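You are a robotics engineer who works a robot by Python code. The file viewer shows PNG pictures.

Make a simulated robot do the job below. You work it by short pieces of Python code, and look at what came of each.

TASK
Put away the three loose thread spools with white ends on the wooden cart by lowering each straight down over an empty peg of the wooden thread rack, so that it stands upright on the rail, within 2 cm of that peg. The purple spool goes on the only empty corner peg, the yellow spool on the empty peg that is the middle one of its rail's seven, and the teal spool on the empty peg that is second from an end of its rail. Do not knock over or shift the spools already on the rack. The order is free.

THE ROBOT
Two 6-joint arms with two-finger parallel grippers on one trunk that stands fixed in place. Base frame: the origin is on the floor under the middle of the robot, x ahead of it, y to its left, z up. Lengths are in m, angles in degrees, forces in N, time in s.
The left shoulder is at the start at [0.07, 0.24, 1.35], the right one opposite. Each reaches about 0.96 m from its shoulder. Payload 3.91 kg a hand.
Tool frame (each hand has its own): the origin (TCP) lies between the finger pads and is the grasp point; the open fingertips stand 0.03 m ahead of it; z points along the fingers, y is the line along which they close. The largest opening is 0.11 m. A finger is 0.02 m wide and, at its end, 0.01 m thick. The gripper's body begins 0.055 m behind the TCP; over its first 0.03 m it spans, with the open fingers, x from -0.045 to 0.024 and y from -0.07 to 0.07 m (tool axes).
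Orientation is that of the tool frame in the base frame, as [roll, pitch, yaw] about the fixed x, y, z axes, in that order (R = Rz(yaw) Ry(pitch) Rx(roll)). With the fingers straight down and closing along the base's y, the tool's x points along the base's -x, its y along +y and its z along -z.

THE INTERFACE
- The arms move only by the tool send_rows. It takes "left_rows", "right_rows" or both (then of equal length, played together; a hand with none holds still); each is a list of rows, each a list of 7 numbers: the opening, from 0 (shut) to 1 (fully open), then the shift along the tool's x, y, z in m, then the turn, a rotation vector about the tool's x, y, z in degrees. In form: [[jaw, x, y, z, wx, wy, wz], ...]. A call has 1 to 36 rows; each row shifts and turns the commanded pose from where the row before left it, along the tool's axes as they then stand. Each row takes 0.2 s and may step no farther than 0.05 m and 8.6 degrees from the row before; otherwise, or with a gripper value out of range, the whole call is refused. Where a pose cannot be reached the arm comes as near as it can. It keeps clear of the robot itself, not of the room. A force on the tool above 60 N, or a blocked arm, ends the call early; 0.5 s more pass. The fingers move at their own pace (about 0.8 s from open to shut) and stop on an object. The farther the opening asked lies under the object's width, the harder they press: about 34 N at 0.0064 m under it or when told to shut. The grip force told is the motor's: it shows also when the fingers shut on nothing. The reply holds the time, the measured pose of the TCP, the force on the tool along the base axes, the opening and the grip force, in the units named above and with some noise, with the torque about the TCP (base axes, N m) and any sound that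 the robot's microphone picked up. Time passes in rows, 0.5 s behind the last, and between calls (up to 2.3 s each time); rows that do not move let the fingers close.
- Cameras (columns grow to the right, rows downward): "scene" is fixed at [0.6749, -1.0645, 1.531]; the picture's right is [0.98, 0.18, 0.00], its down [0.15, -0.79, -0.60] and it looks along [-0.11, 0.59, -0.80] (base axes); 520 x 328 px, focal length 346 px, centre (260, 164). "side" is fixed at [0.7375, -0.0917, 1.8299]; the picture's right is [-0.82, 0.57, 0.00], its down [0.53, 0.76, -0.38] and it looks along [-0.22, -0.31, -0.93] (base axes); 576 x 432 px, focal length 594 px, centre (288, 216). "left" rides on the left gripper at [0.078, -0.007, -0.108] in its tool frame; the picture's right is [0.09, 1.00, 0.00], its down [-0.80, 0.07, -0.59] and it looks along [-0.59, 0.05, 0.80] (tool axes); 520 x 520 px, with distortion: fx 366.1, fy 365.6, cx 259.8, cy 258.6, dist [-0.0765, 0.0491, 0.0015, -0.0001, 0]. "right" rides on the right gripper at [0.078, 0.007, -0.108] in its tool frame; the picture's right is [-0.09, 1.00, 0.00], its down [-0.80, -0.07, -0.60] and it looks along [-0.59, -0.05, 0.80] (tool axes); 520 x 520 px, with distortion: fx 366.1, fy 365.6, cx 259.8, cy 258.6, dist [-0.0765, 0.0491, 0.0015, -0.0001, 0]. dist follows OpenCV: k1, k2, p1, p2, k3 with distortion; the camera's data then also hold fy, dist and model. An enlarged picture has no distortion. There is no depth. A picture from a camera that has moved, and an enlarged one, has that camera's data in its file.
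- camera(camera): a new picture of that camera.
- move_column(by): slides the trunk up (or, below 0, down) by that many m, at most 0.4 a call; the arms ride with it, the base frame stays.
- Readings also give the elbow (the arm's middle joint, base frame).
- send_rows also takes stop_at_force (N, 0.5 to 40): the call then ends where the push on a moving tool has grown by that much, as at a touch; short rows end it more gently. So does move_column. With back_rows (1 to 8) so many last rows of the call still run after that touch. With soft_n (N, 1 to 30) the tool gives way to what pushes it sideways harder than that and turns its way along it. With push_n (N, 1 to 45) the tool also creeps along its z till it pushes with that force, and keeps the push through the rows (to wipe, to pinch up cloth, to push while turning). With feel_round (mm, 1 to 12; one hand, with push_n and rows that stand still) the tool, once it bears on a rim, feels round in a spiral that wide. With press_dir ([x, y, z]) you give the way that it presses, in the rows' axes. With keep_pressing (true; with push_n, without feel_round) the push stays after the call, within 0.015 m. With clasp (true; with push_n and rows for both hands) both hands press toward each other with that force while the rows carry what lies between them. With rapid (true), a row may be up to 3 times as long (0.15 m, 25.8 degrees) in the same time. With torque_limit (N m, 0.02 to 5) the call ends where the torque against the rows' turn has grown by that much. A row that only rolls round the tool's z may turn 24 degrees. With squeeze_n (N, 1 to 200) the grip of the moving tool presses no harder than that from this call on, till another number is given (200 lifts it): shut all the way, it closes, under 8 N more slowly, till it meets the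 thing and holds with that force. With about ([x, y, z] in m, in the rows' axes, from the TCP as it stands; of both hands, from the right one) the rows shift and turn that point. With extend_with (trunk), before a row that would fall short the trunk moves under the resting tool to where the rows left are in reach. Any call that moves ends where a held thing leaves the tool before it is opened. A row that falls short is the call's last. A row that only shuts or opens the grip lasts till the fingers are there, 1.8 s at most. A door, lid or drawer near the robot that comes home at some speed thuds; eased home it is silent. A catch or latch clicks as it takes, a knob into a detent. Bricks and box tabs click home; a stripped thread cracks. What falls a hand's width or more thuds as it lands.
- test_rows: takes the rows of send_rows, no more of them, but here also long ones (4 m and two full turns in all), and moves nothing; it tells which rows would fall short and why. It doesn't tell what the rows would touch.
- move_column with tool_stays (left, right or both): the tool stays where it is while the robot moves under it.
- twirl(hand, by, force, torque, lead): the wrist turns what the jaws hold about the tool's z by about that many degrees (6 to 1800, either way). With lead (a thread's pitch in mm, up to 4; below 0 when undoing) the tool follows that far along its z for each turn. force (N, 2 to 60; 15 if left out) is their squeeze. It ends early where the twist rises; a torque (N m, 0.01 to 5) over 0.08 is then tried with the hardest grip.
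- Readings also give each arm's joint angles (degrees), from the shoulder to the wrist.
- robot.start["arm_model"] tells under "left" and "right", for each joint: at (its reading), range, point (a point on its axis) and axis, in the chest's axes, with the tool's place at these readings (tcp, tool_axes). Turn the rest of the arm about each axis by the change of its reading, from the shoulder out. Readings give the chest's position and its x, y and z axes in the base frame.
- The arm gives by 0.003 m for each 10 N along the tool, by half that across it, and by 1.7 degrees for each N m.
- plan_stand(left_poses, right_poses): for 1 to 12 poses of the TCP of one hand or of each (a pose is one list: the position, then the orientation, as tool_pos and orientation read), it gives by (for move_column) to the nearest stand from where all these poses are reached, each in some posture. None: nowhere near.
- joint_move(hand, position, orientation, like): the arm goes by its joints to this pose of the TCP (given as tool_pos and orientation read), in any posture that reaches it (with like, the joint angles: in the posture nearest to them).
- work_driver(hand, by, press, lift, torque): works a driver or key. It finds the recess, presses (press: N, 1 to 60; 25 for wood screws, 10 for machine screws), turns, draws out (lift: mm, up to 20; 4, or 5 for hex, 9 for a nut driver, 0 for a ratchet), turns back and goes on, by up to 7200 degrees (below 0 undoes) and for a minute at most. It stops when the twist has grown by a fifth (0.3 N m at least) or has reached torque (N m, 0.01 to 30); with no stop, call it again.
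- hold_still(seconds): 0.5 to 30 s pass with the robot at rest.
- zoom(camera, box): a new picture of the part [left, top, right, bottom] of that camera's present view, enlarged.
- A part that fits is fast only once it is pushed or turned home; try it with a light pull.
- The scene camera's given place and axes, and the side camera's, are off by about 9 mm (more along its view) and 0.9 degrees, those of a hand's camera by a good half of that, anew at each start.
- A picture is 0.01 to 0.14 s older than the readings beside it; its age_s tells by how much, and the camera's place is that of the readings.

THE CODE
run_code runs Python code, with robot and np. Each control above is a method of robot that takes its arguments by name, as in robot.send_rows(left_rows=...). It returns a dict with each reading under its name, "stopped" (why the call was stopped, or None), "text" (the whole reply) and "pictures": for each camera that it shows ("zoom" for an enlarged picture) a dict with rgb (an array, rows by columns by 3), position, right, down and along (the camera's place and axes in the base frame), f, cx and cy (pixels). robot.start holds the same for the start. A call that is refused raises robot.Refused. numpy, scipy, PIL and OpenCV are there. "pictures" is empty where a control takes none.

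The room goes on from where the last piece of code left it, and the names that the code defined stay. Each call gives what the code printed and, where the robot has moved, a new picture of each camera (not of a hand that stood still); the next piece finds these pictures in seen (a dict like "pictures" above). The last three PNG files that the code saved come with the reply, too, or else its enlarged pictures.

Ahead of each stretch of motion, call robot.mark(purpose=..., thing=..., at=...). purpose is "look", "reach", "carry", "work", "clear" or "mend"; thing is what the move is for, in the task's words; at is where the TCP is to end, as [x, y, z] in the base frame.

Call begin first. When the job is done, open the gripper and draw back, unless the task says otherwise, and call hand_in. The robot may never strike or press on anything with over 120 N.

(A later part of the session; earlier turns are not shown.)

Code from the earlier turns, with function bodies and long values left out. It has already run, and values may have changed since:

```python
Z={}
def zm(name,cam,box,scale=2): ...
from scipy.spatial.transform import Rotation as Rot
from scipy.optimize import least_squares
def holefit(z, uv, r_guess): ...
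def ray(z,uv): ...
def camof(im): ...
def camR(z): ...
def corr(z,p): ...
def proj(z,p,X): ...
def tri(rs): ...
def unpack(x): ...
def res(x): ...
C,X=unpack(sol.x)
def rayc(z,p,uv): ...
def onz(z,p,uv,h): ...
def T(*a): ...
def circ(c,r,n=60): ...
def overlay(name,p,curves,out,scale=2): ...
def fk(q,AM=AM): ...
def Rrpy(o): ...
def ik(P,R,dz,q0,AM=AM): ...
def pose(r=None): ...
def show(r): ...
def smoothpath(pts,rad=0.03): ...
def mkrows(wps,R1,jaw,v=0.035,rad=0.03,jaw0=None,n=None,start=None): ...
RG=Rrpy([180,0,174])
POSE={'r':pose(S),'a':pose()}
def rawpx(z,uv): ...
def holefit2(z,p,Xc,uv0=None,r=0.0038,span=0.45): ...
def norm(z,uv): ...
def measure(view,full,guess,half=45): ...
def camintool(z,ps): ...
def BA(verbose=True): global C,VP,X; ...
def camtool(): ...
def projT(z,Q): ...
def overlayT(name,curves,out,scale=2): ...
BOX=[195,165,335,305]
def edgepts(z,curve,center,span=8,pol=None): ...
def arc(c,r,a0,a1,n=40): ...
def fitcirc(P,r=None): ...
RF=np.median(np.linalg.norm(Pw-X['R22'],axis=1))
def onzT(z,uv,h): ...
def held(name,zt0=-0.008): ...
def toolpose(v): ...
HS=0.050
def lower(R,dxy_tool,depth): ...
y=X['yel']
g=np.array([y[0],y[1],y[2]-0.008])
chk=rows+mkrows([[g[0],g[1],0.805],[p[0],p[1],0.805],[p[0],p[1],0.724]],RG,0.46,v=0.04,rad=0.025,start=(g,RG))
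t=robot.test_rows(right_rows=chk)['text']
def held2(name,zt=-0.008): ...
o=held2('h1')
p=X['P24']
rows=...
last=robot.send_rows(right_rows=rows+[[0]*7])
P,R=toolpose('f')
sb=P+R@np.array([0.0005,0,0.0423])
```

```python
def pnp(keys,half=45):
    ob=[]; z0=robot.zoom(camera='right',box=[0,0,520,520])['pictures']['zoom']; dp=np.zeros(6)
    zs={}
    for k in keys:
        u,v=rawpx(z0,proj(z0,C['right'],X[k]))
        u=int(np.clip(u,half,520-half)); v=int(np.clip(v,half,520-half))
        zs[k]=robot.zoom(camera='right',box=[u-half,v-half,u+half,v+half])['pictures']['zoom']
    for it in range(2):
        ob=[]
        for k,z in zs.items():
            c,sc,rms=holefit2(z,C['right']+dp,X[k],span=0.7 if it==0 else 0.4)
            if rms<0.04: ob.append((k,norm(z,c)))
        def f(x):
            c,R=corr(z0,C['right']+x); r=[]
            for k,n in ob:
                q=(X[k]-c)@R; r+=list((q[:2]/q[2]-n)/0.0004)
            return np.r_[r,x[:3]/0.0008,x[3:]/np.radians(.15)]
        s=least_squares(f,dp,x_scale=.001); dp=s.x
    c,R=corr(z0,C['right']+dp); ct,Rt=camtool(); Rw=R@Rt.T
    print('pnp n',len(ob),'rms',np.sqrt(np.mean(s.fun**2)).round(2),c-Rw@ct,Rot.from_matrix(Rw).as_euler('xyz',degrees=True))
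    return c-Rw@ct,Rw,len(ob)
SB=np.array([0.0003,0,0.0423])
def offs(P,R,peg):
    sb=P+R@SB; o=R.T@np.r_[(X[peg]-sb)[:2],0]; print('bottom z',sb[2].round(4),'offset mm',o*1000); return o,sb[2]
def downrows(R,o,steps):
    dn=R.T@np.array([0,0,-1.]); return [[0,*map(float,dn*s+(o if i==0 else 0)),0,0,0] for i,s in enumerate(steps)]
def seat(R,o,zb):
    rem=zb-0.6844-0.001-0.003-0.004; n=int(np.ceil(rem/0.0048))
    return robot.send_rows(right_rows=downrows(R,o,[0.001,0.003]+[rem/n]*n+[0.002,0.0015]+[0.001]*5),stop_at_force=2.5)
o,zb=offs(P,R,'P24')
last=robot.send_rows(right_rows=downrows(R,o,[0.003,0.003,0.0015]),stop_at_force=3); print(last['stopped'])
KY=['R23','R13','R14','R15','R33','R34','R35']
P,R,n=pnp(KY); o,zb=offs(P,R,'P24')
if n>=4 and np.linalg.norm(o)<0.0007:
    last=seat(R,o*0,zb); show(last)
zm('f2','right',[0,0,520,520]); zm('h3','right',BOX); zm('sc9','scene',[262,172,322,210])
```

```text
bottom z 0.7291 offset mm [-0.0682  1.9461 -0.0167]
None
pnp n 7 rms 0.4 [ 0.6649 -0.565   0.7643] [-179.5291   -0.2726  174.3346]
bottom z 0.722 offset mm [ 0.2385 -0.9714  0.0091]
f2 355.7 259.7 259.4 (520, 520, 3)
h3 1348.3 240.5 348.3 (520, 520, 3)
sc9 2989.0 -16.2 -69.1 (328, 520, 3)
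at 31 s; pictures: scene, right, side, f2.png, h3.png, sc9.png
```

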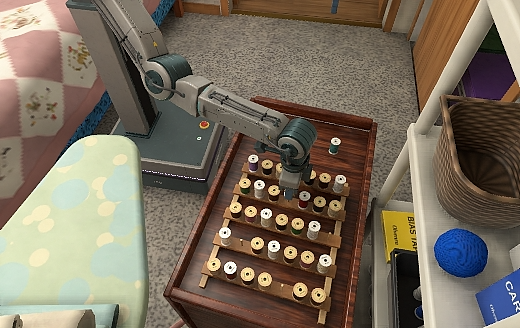

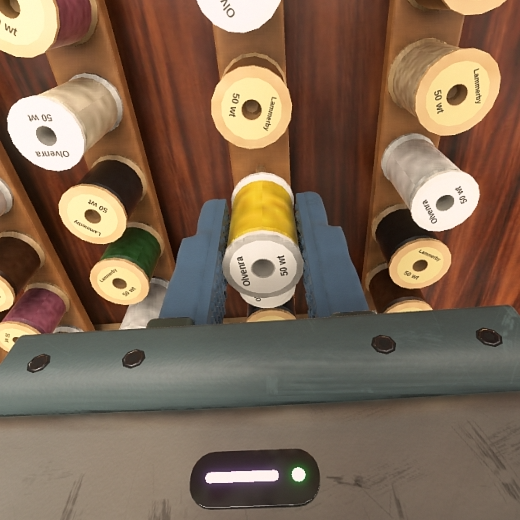

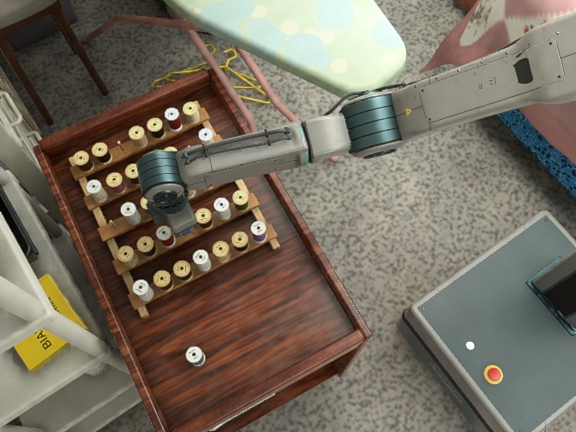

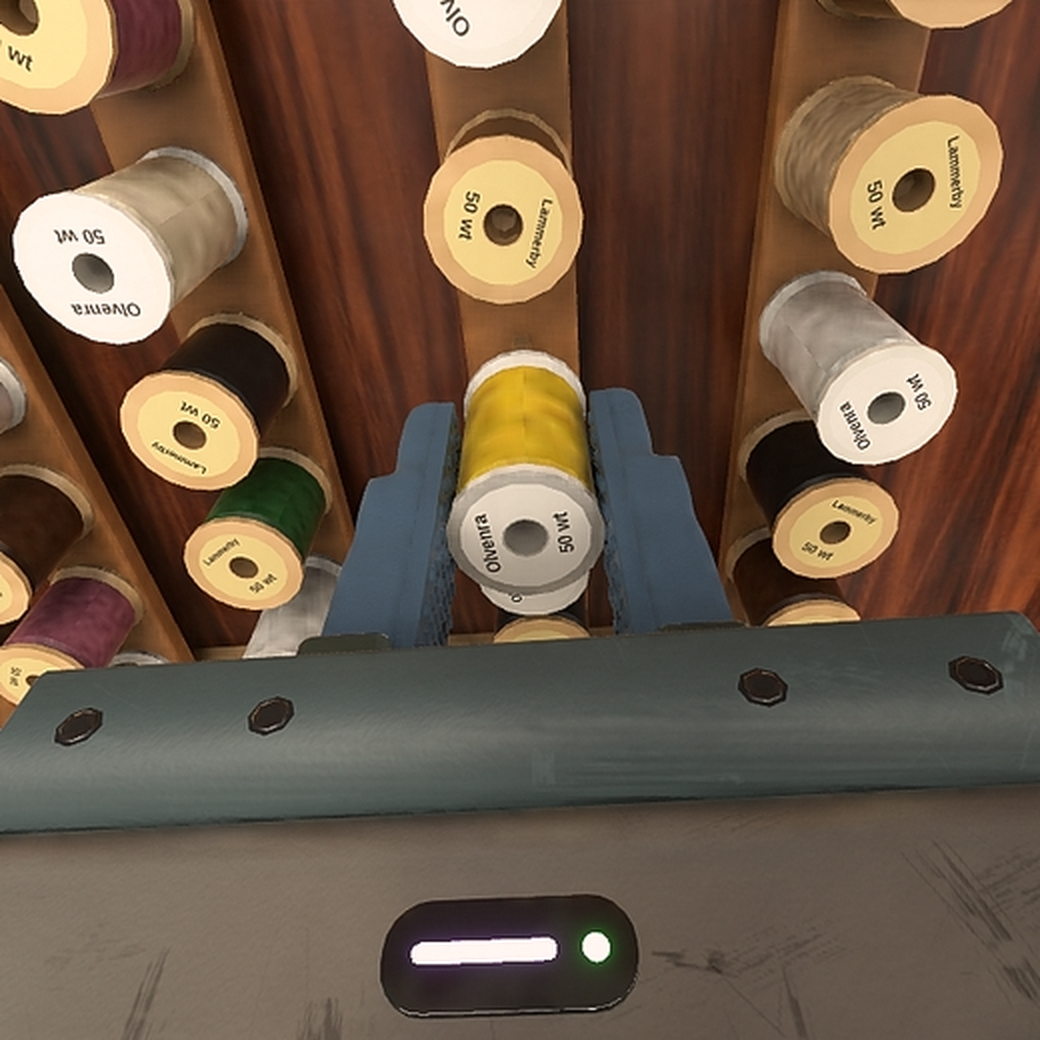

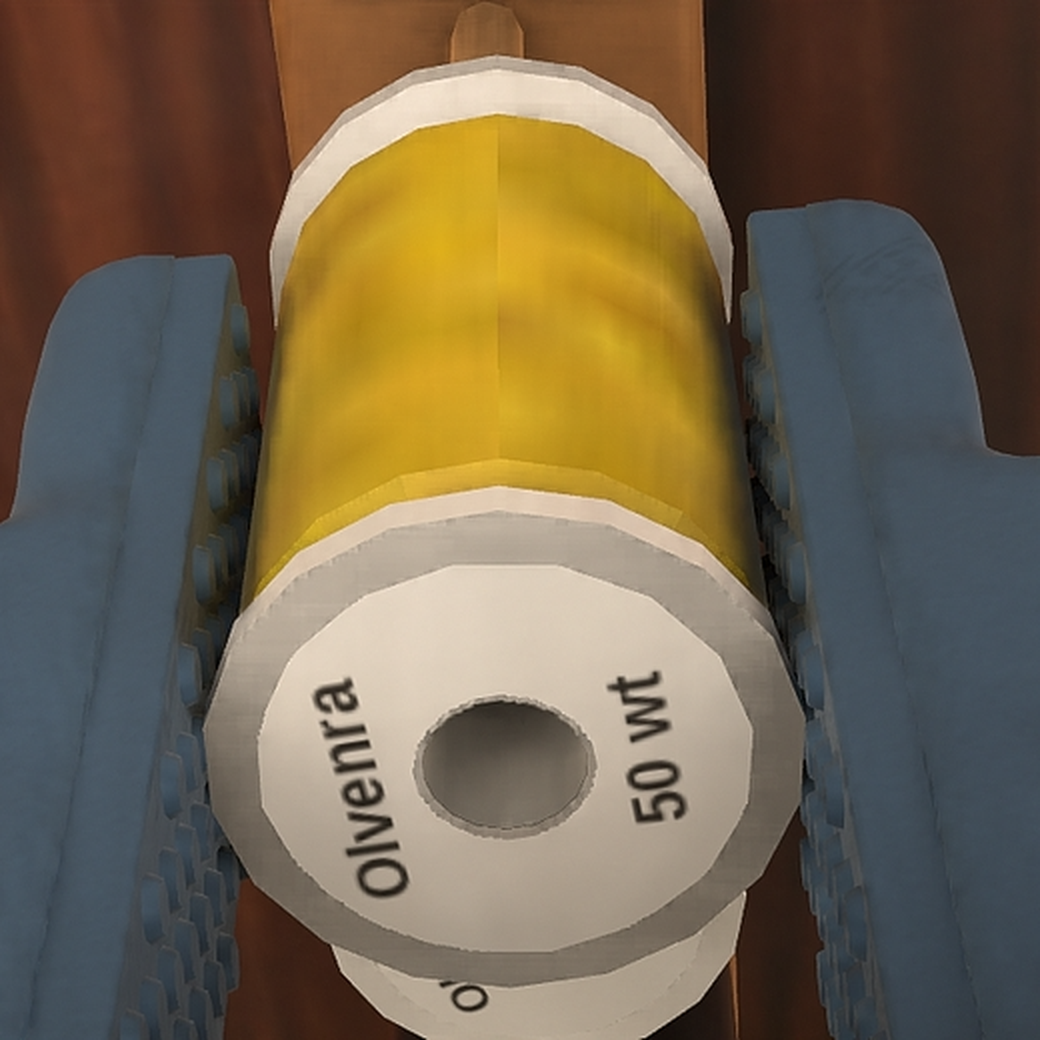

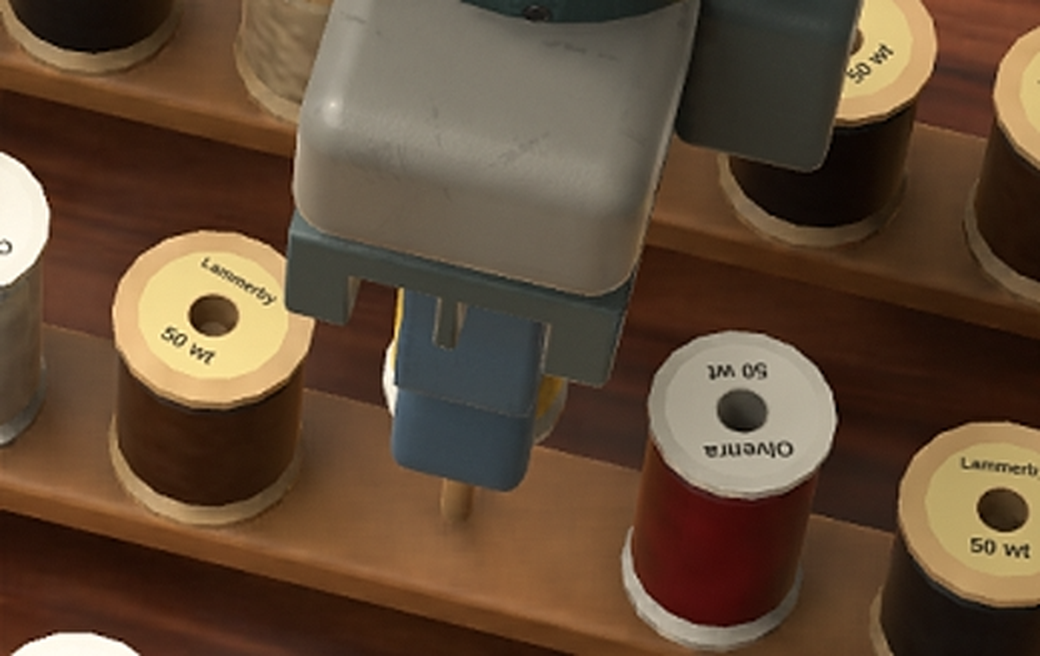

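```python
last=seat(R,o*0.8,zb); show(last)
P,R,n=pnp(['R23','R14','R34']); o,zb=offs(P,R,'P24')
zm('f2','right',[0,0,520,520]); zm('h3','right',BOX); held2('h3'); zm('sc9','scene',[262,172,322,210])
```

```text
stopped stopped in row 15 (right hand): the force on the tool changed by as much as was asked; the commanded pose now lies on the row's line, as far along as the tool got
t 34.7
right_tool_pos [0.667, -0.5669, 0.7272]
right_orientation [-179.5, -0.2, 174.4]
right_contact_force [0.7, 1.1, 0.6]
right_ft_torque [0.05, -0.01, -0.01]
right_gripper_width 0.0285
right_gripper_force 13.1
right_joint angles [43.3, 27.2, 0.0, 37.0, 19.1, -83.9, -15.9]
right_elbow [0.3343, -0.4258, 0.9759]
chest position [0.0049, -0.0012, 1.2285]
left_tool_pos [0.7244, 0.2394, 0.8573]
pnp n 3 rms 0.48 [ 0.6656 -0.5669  0.7271] [-179.547    -0.2158  174.3472]
bottom z 0.6848 offset mm [ 1.2194  0.8383 -0.002 ]
f2 355.7 259.7 259.4 (520, 520, 3)
h3 1348.3 240.5 348.3 (520, 520, 3)
top [ 0.7  -0.07 14.32] bottom [ 0.93  0.03 14.17]
sc9 2989.0 -16.2 -69.1 (328, 520, 3)
at 35 s; pictures: scene, right, side, f2.png, h3.png, sc9.png
```

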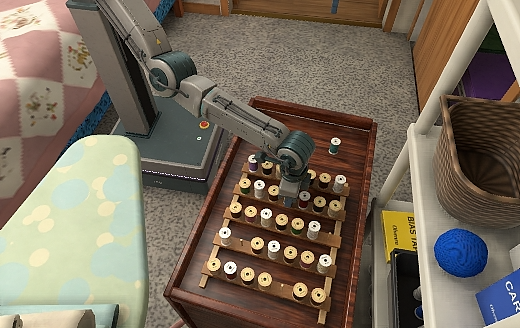

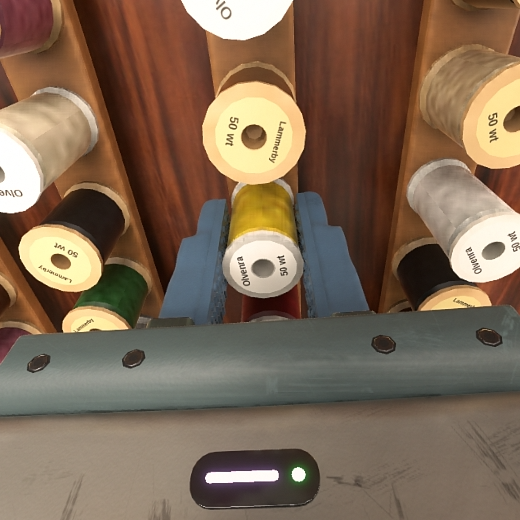

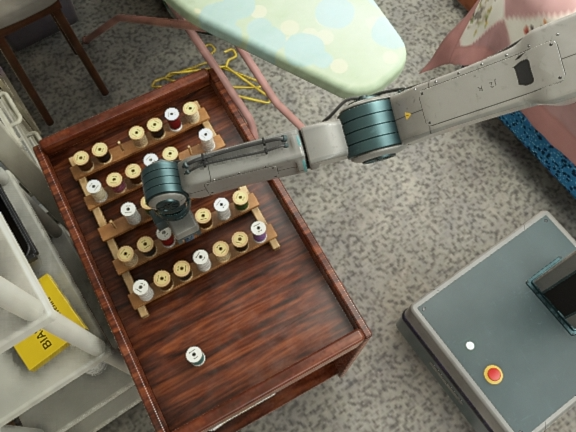

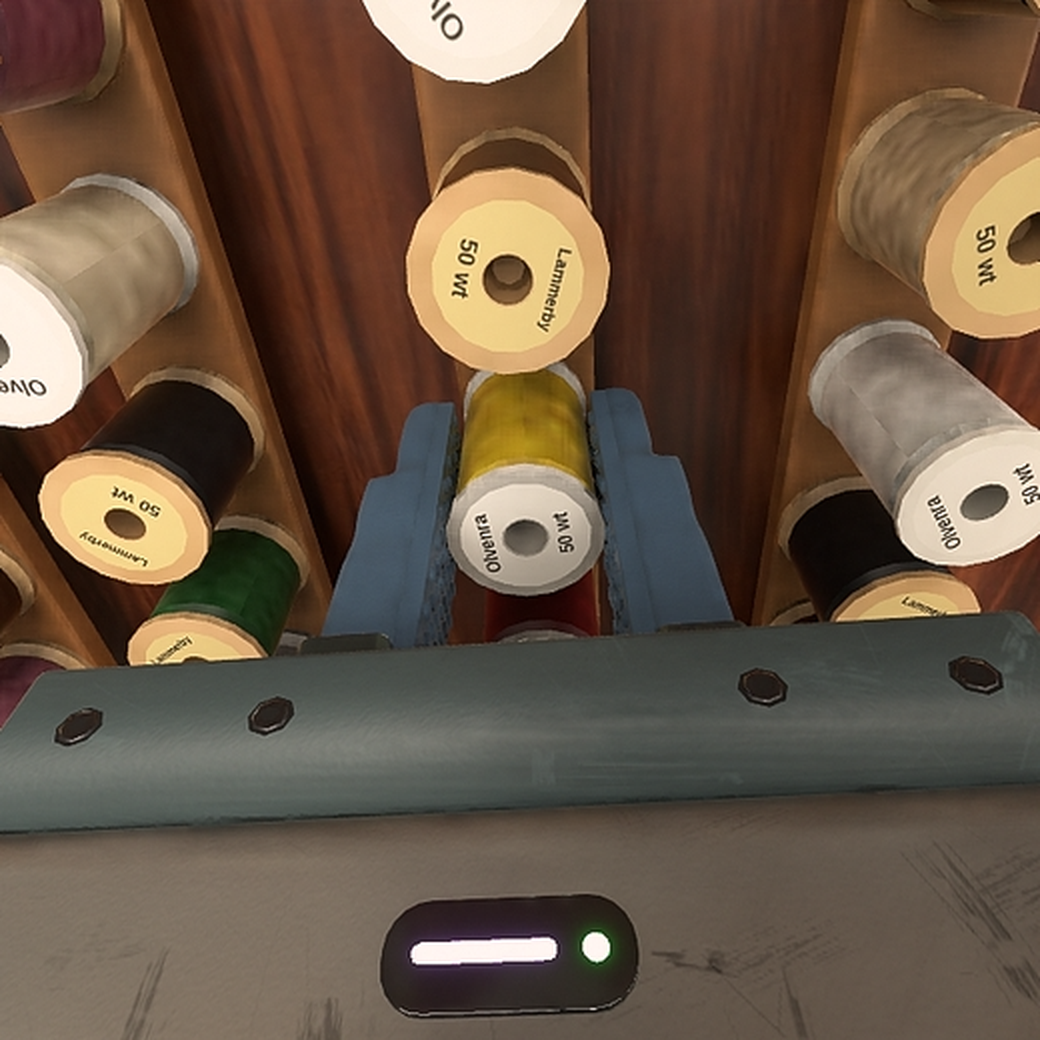

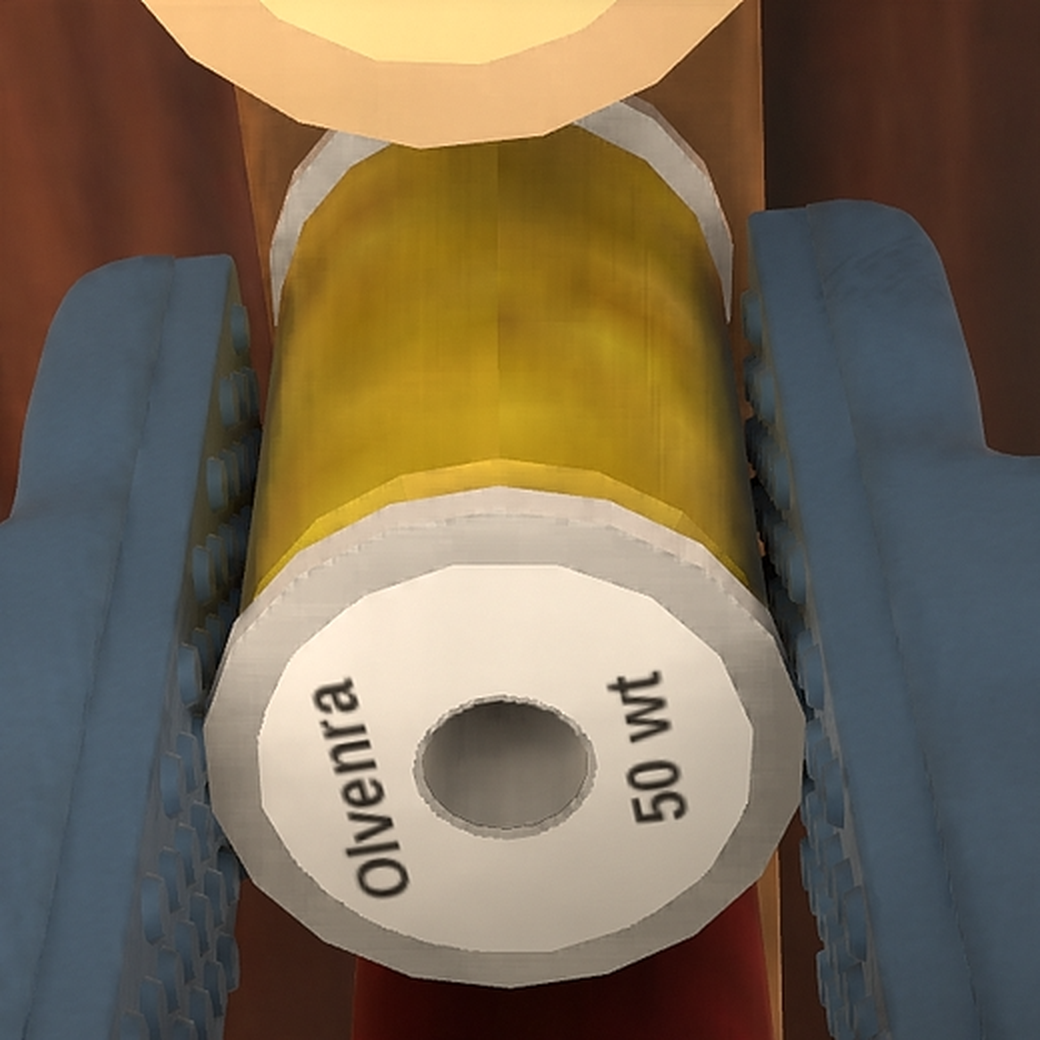

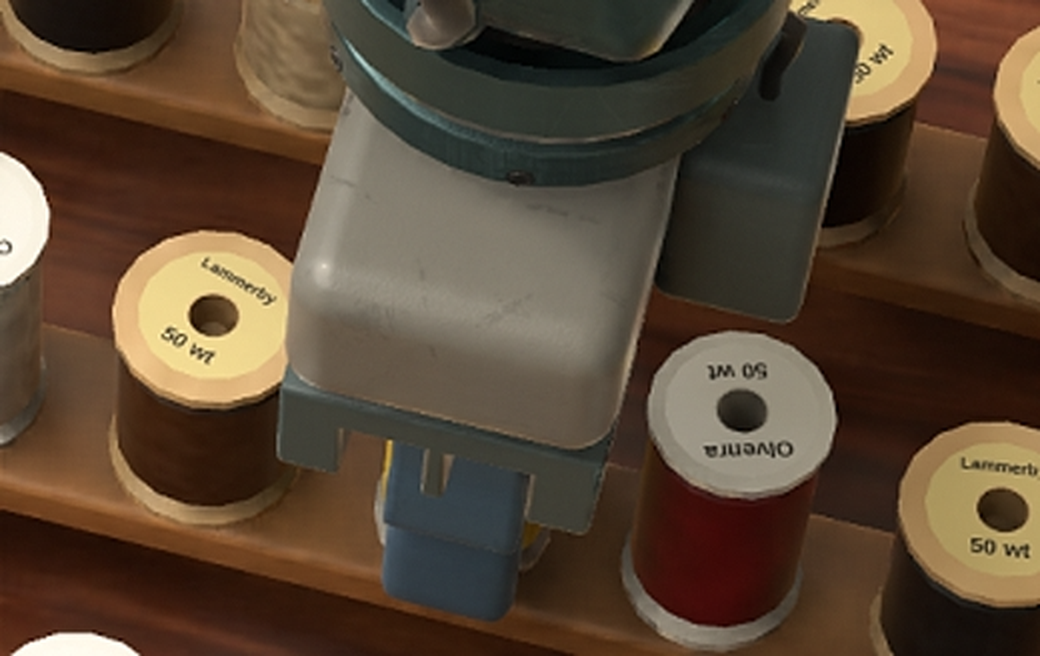

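```python
y=X['tea']
rows=mkrows([[P[0],P[1],0.80],[y[0],y[1],0.845]],RG,0.46,v=0.032,rad=0.028,start=(P,R))
t=robot.test_rows(right_rows=rows)['text']; print(t); assert 'every row' in t
robot.mark(purpose='clear',thing='yellow spool',at=[float(P[0]),float(P[1]),float(P[2])])
last=robot.send_rows(right_rows=[[0.46,0,0,0,0,0,0]]); print(last['right_gripper_width'],last['stopped'])
assert last['right_gripper_width']>0.045
robot.mark(purpose='reach',thing='teal spool',at=[float(y[0]),float(y[1]),0.699])
last=robot.send_rows(right_rows=rows); show(last)
assert last['stopped'] is None
last=robot.move_column(by=-0.09); show(last)
POSE['g']=pose()
zm('g0','right',[0,0,520,520]); zm('sc8','scene',[228,130,358,212])
```

```text
every row is in reach
0.0502 None
stopped None
t 39.3
right_tool_pos [0.782, -0.3406, 0.8473]
right_orientation [179.7, 0.0, 173.7]
right_contact_force [0.5, -0.1, 0.1]
right_ft_torque [-0.01, 0.0, 0.01]
right_gripper_width 0.0502
right_gripper_force 0.1
right_joint angles [56.7, 8.3, 0.0, 38.9, 4.7, -95.7, -0.3]
right_elbow [0.4205, -0.2983, 1.0246]
chest position [0.0058, 0.0001, 1.229]
left_tool_pos [0.7237, 0.2395, 0.8574]
stopped None
t 41.1
right_tool_pos [0.7809, -0.3419, 0.7564]
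right_orientation [179.7, 0.0, 173.7]
right_contact_force [0.3, -1.1, 0.1]
right_ft_torque [0.01, 0.01, -0.02]
right_gripper_width 0.0502
right_gripper_force 0.1
right_joint angles [56.7, 8.4, 0.0, 38.9, 4.8, -95.8, -0.3]
right_elbow [0.4201, -0.3001, 0.9349]
chest position [0.0054, -0.0007, 1.1372]
left_tool_pos [0.7239, 0.2381, 0.7674]
g0 355.7 259.7 259.4 (520, 520, 3)
sc8 1385.2 128.0 136.0 (328, 520, 3)
at 41 s; pictures: scene, right, left, side, g0.png, sc8.png
```

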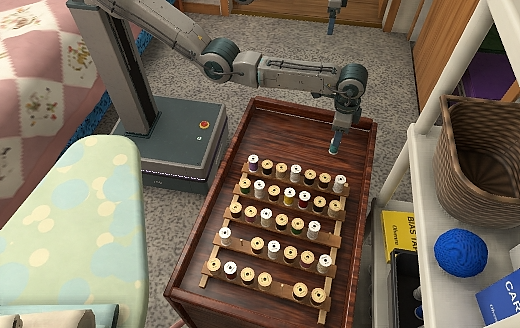

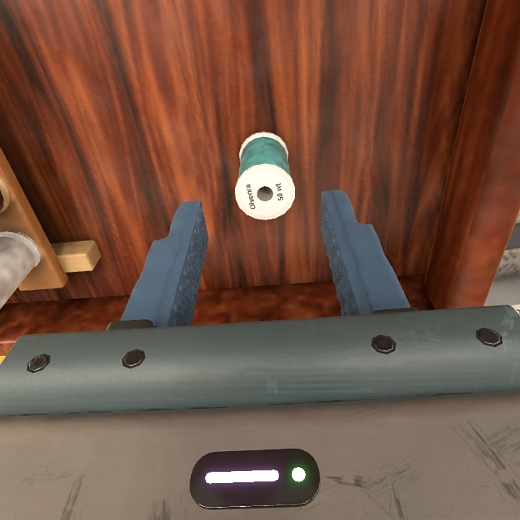

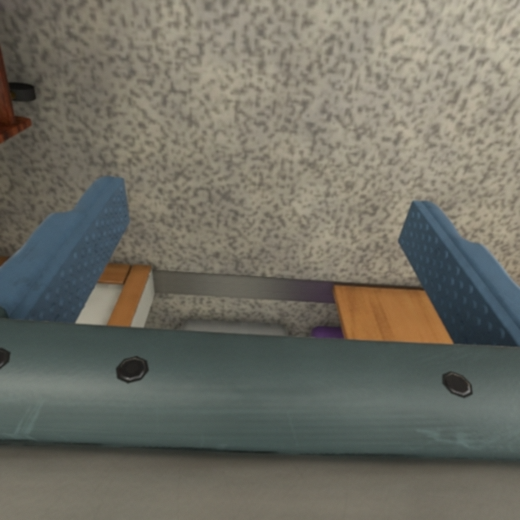

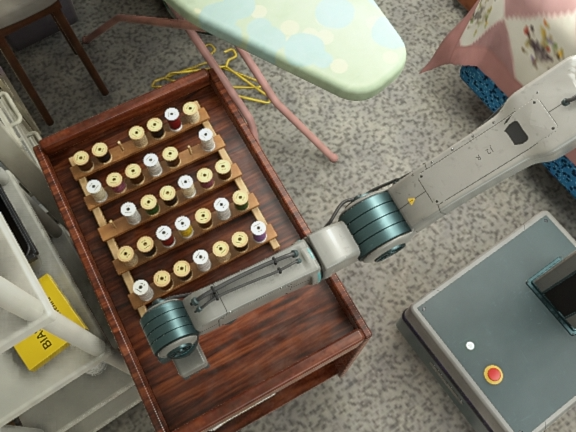

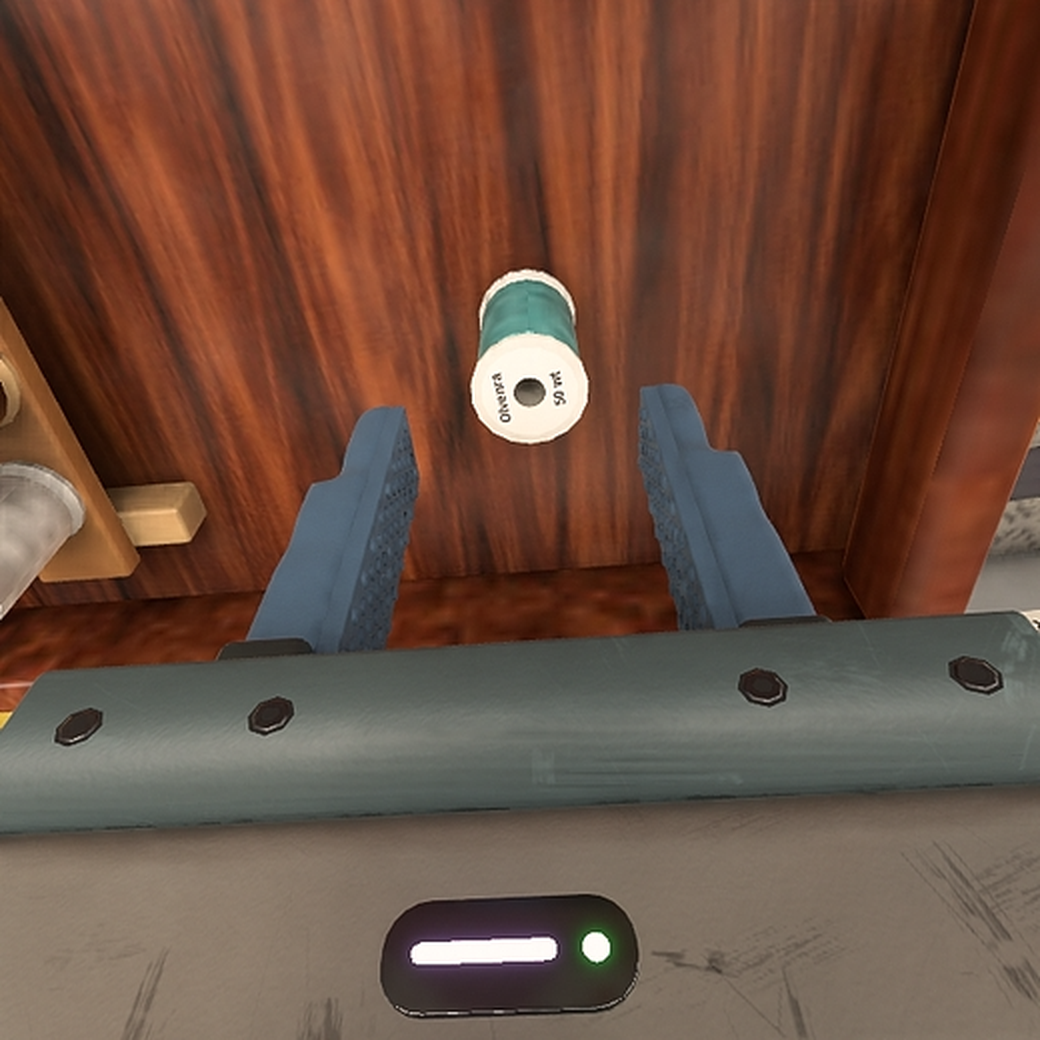

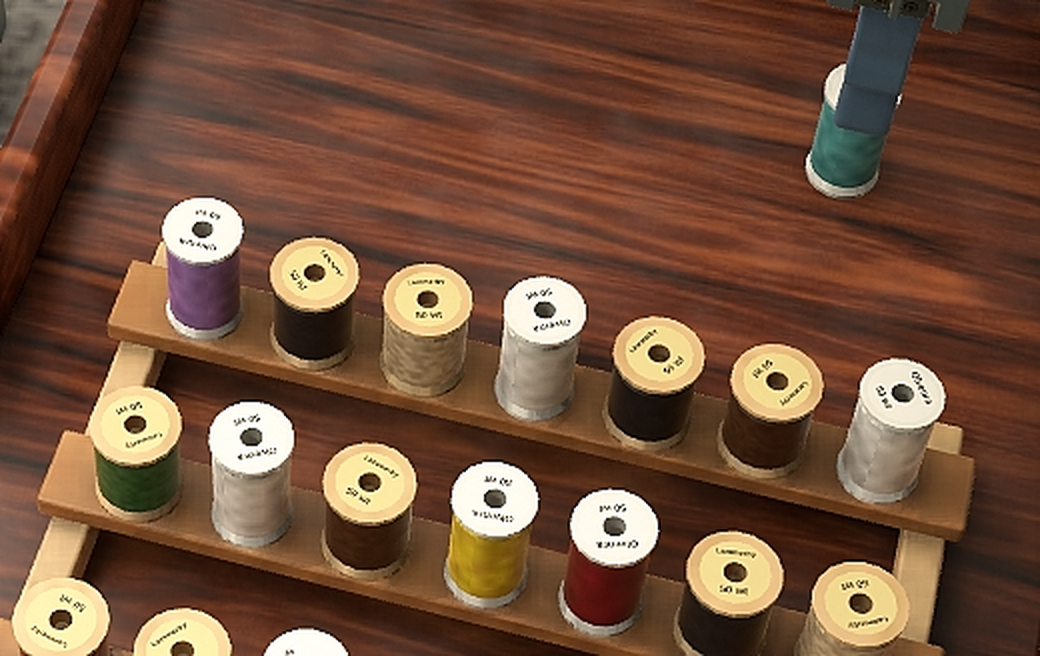

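```python
P,R,n=pnp(['tea']); assert n==1
g=np.array([y[0],y[1],y[2]-0.0085])
rows=mkrows([g],None,0.46,v=0.02,start=(P,R))
t=robot.test_rows(right_rows=rows)['text']; print(t); assert 'every row' in t
last=robot.send_rows(right_rows=rows); show(last)
zm('h0','right',BOX); o=held2('h0')
if np.abs(o[1][:2]).max()<2.5 and abs(o[1][2]-14.4)<0.6:
    last=robot.send_rows(right_rows=[[0]*7],squeeze_n=15); show(last)
    zm('h1','right',BOX); held2('h1')
```

```text
pnp n 1 rms 0.49 [ 0.7819 -0.3427  0.7556] [179.9603  -0.0489 173.7686]
every row is in reach
stopped None
t 42.4
right_tool_pos [0.782, -0.3398, 0.6988]
right_orientation [179.7, 0.0, 173.7]
right_contact_force [0.6, 0.0, -0.5]
right_ft_torque [-0.01, 0.0, -0.04]
right_gripper_width 0.0502
right_gripper_force 0.2
right_joint angles [57.5, 7.9, 0.0, 28.4, 4.4, -85.9, -0.8]
right_elbow [0.4202, -0.2959, 0.9359]
chest position [0.0059, -0.0007, 1.1371]
left_tool_pos [0.7242, 0.2381, 0.7671]
h0 1348.3 240.5 348.3 (520, 520, 3)
top [ 0.62 -0.18 14.38] bottom [ 0.57 -0.3  14.38]
stopped None
t 44.6
right_tool_pos [0.7811, -0.3402, 0.6974]
right_orientation [179.9, 0.0, 173.8]
right_contact_force [-0.6, 0.0, -0.3]
right_ft_torque [0.0, 0.0, -0.02]
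right_gripper_width 0.0283
right_gripper_force 13.4
right_joint angles [57.2, 7.9, 0.0, 28.6, 4.5, -85.9, -0.8]
right_elbow [0.4227, -0.2987, 0.9367]
chest position [0.0058, -0.0007, 1.1371]
left_tool_pos [0.7241, 0.2382, 0.7671]
left_mean force [-0.03, -0.11, -0.16]
right_mean force [-0.03, 0.03, 0.05]
h1 1348.3 240.5 348.3 (520, 520, 3)
top [-0.3  -0.24 14.59] bottom [-0.04 -0.03 14.5 ]
at 45 s; pictures: scene, right, side, h0.png, h1.png
```

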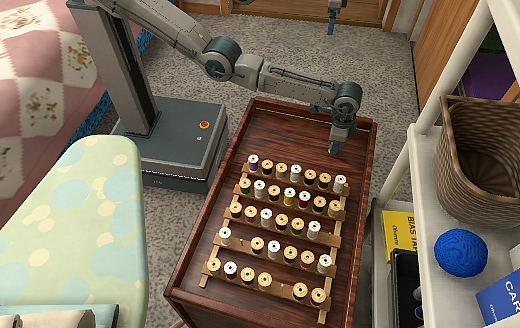

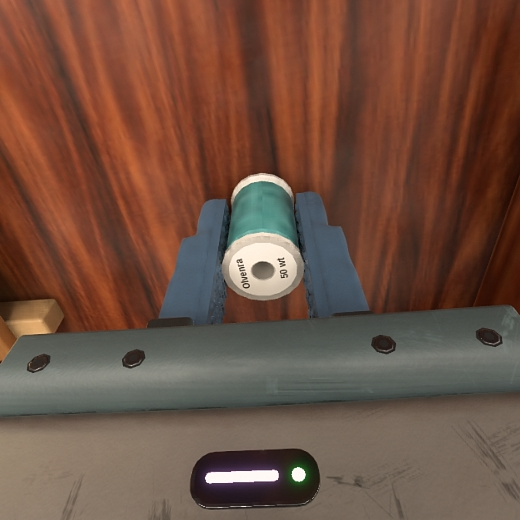

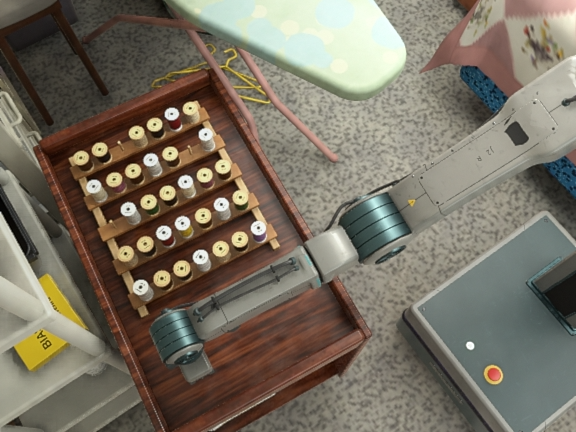

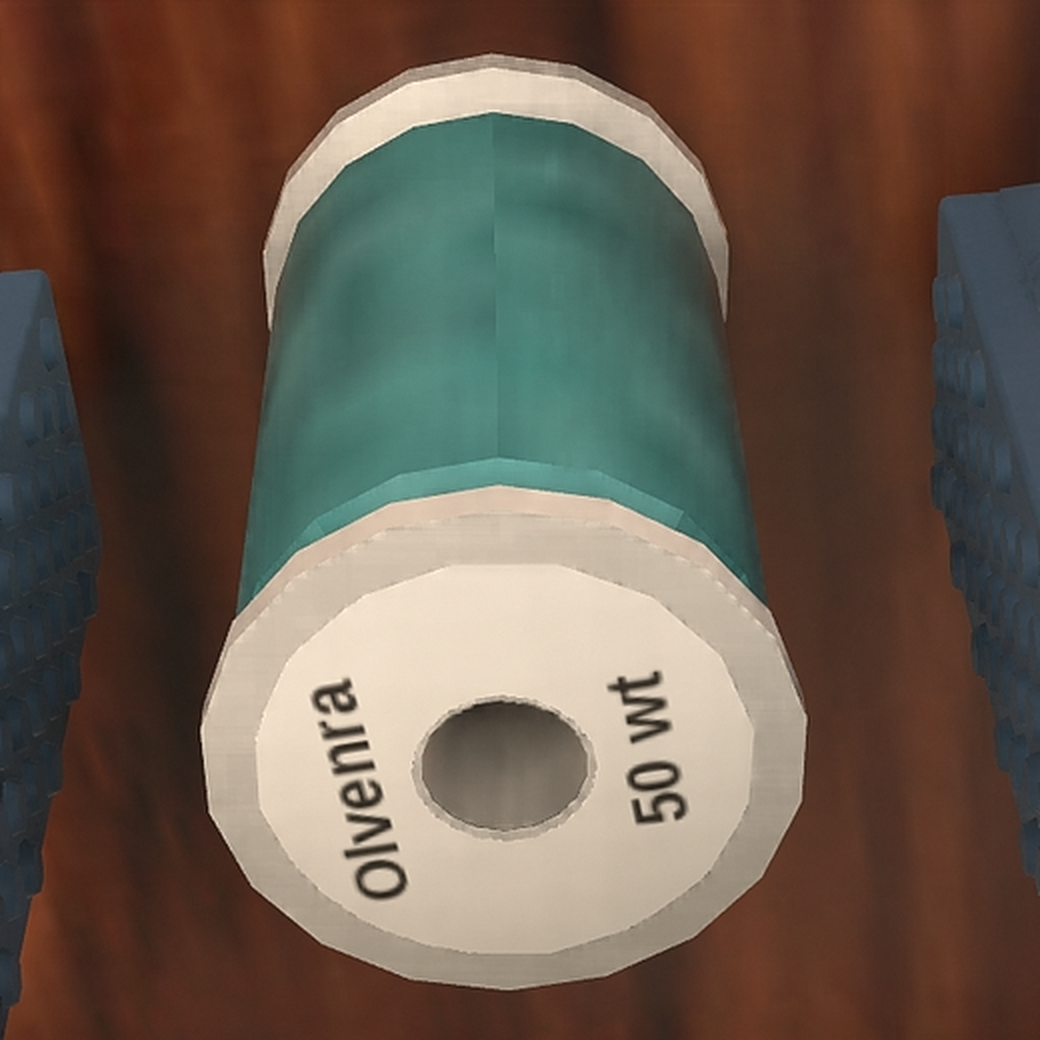

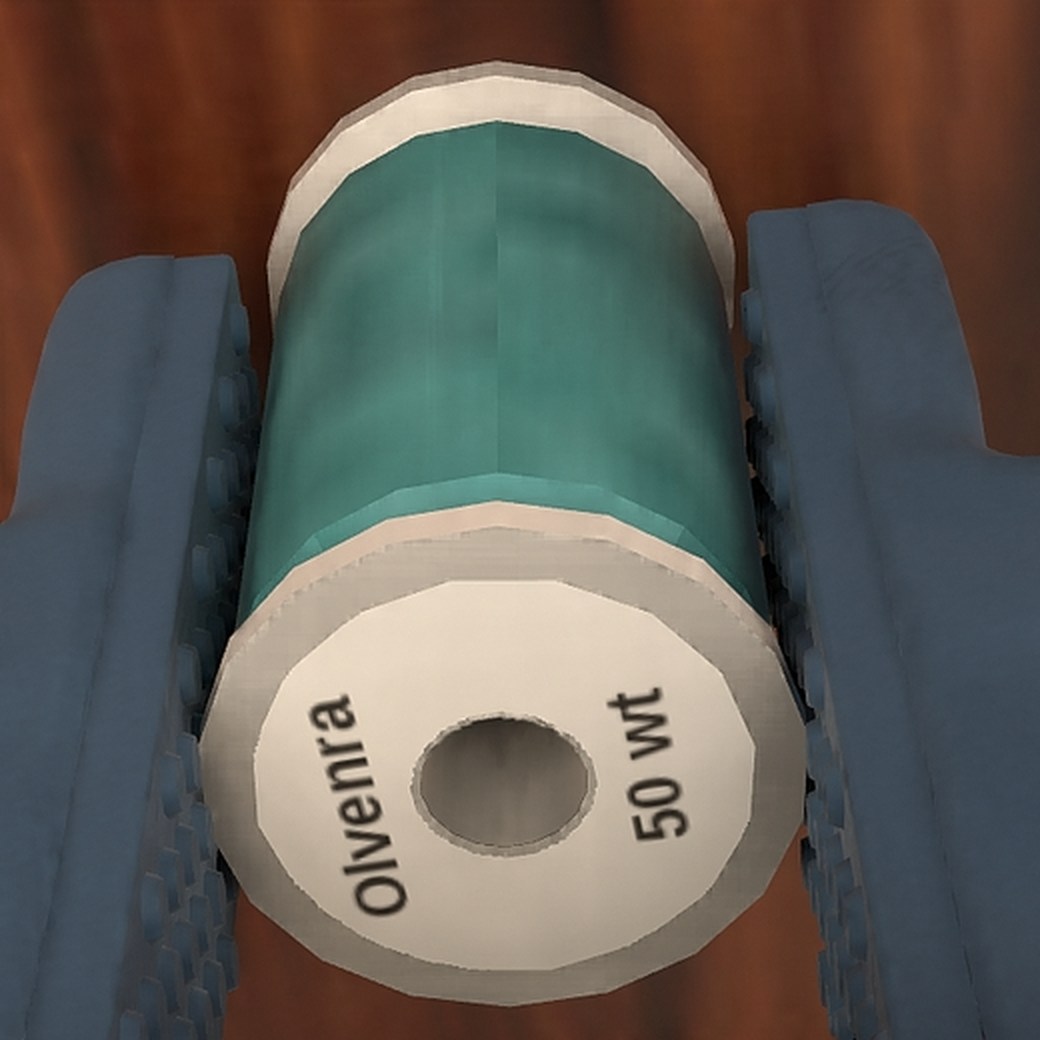

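```python
p=X['P42']
for zz in (0.80,0.77,0.722):
    q,e,el=ik(np.array([p[0],p[1],zz]),RG,-0.115,[36,43,0,41,34,-86,-25]); print(q,e,el)
assert e<0.01 and q[3]>22 and el[2]>0.98
robot.mark(purpose='carry',thing='teal spool',at=[float(p[0]),float(p[1]),0.725])
last=robot.move_column(by=0.095); show(last)
assert last['stopped'] is None and last['right_gripper_width']>0.026
P,R=pose(); P=np.r_[(P[:2]+2*np.array([0.7817,-0.3410]))/3,P[2]]
rows=mkrows([[0.76,-0.378,0.805],[p[0],p[1],0.803],[p[0],p[1],0.769]],RG,0,v=0.032,rad=0.025,start=(P,R))
t=robot.test_rows(right_rows=rows+[[0,0,0,0.047,0,0,0]])['text']; print(t); assert 'every row' in t
last=robot.send_rows(right_rows=rows+[[0]*7]); show(last)
POSE['h']=pose()
zm('t1','right',[0,0,520,520]); zm('h2','right',BOX); held2('h2',-0.009); zm('sc9','scene',[212,220,272,258])
```

```text
[ 35.3337  44.383    0.      44.603   34.7874 -89.6654 -23.8651] 1.7987821146091122e-12 [ 0.257  -0.5271  1.0086]
[ 36.1985  42.7785   0.      39.4689  33.3482 -85.4874 -25.7345] 1.7834360065361047e-13 [ 0.2651 -0.5188  1.005 ]
[ 39.9975  40.087    0.      27.3902  30.3884 -77.1948 -29.9174] 1.366368301487971e-12 [ 0.2881 -0.5043  1.0087]
stopped None
t 46.5
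right_tool_pos [0.7819, -0.339, 0.7911]
right_orientation [179.9, 0.0, 173.8]
right_contact_force [0.9, 0.3, -0.6]
right_ft_torque [0.02, -0.04, 0.0]
right_gripper_width 0.0283
right_gripper_force 13.4
right_joint angles [57.3, 7.9, 0.0, 28.4, 4.4, -85.7, -0.8]
right_elbow [0.4241, -0.2947, 1.0292]
chest position [0.0055, -0.0007, 1.2332]
left_tool_pos [0.7235, 0.2387, 0.8625]
every row is in reach
stopped None
t 51.0
right_tool_pos [0.5628, -0.7173, 0.7712]
right_orientation [-179.9, -0.1, 173.9]
right_contact_force [0.3, 0.5, 0.3]
right_ft_torque [0.0, 0.0, 0.0]
right_gripper_width 0.0283
right_gripper_force 13.4
right_joint angles [35.2, 43.4, 0.0, 41.8, 34.2, -86.3, -24.8]
right_elbow [0.2556, -0.5238, 1.0003]
chest position [0.0033, -0.0018, 1.2336]
left_tool_pos [0.7236, 0.2379, 0.8625]
t1 355.7 259.7 259.4 (520, 520, 3)
h2 1348.3 240.5 348.3 (520, 520, 3)
top [-0.11 -0.06 14.22] bottom [ 0.46  0.   14.42]
sc9 2989.0 415.4 -483.4 (328, 520, 3)
at 51 s; pictures: scene, right, left, side, t1.png, h2.png, sc9.png
```

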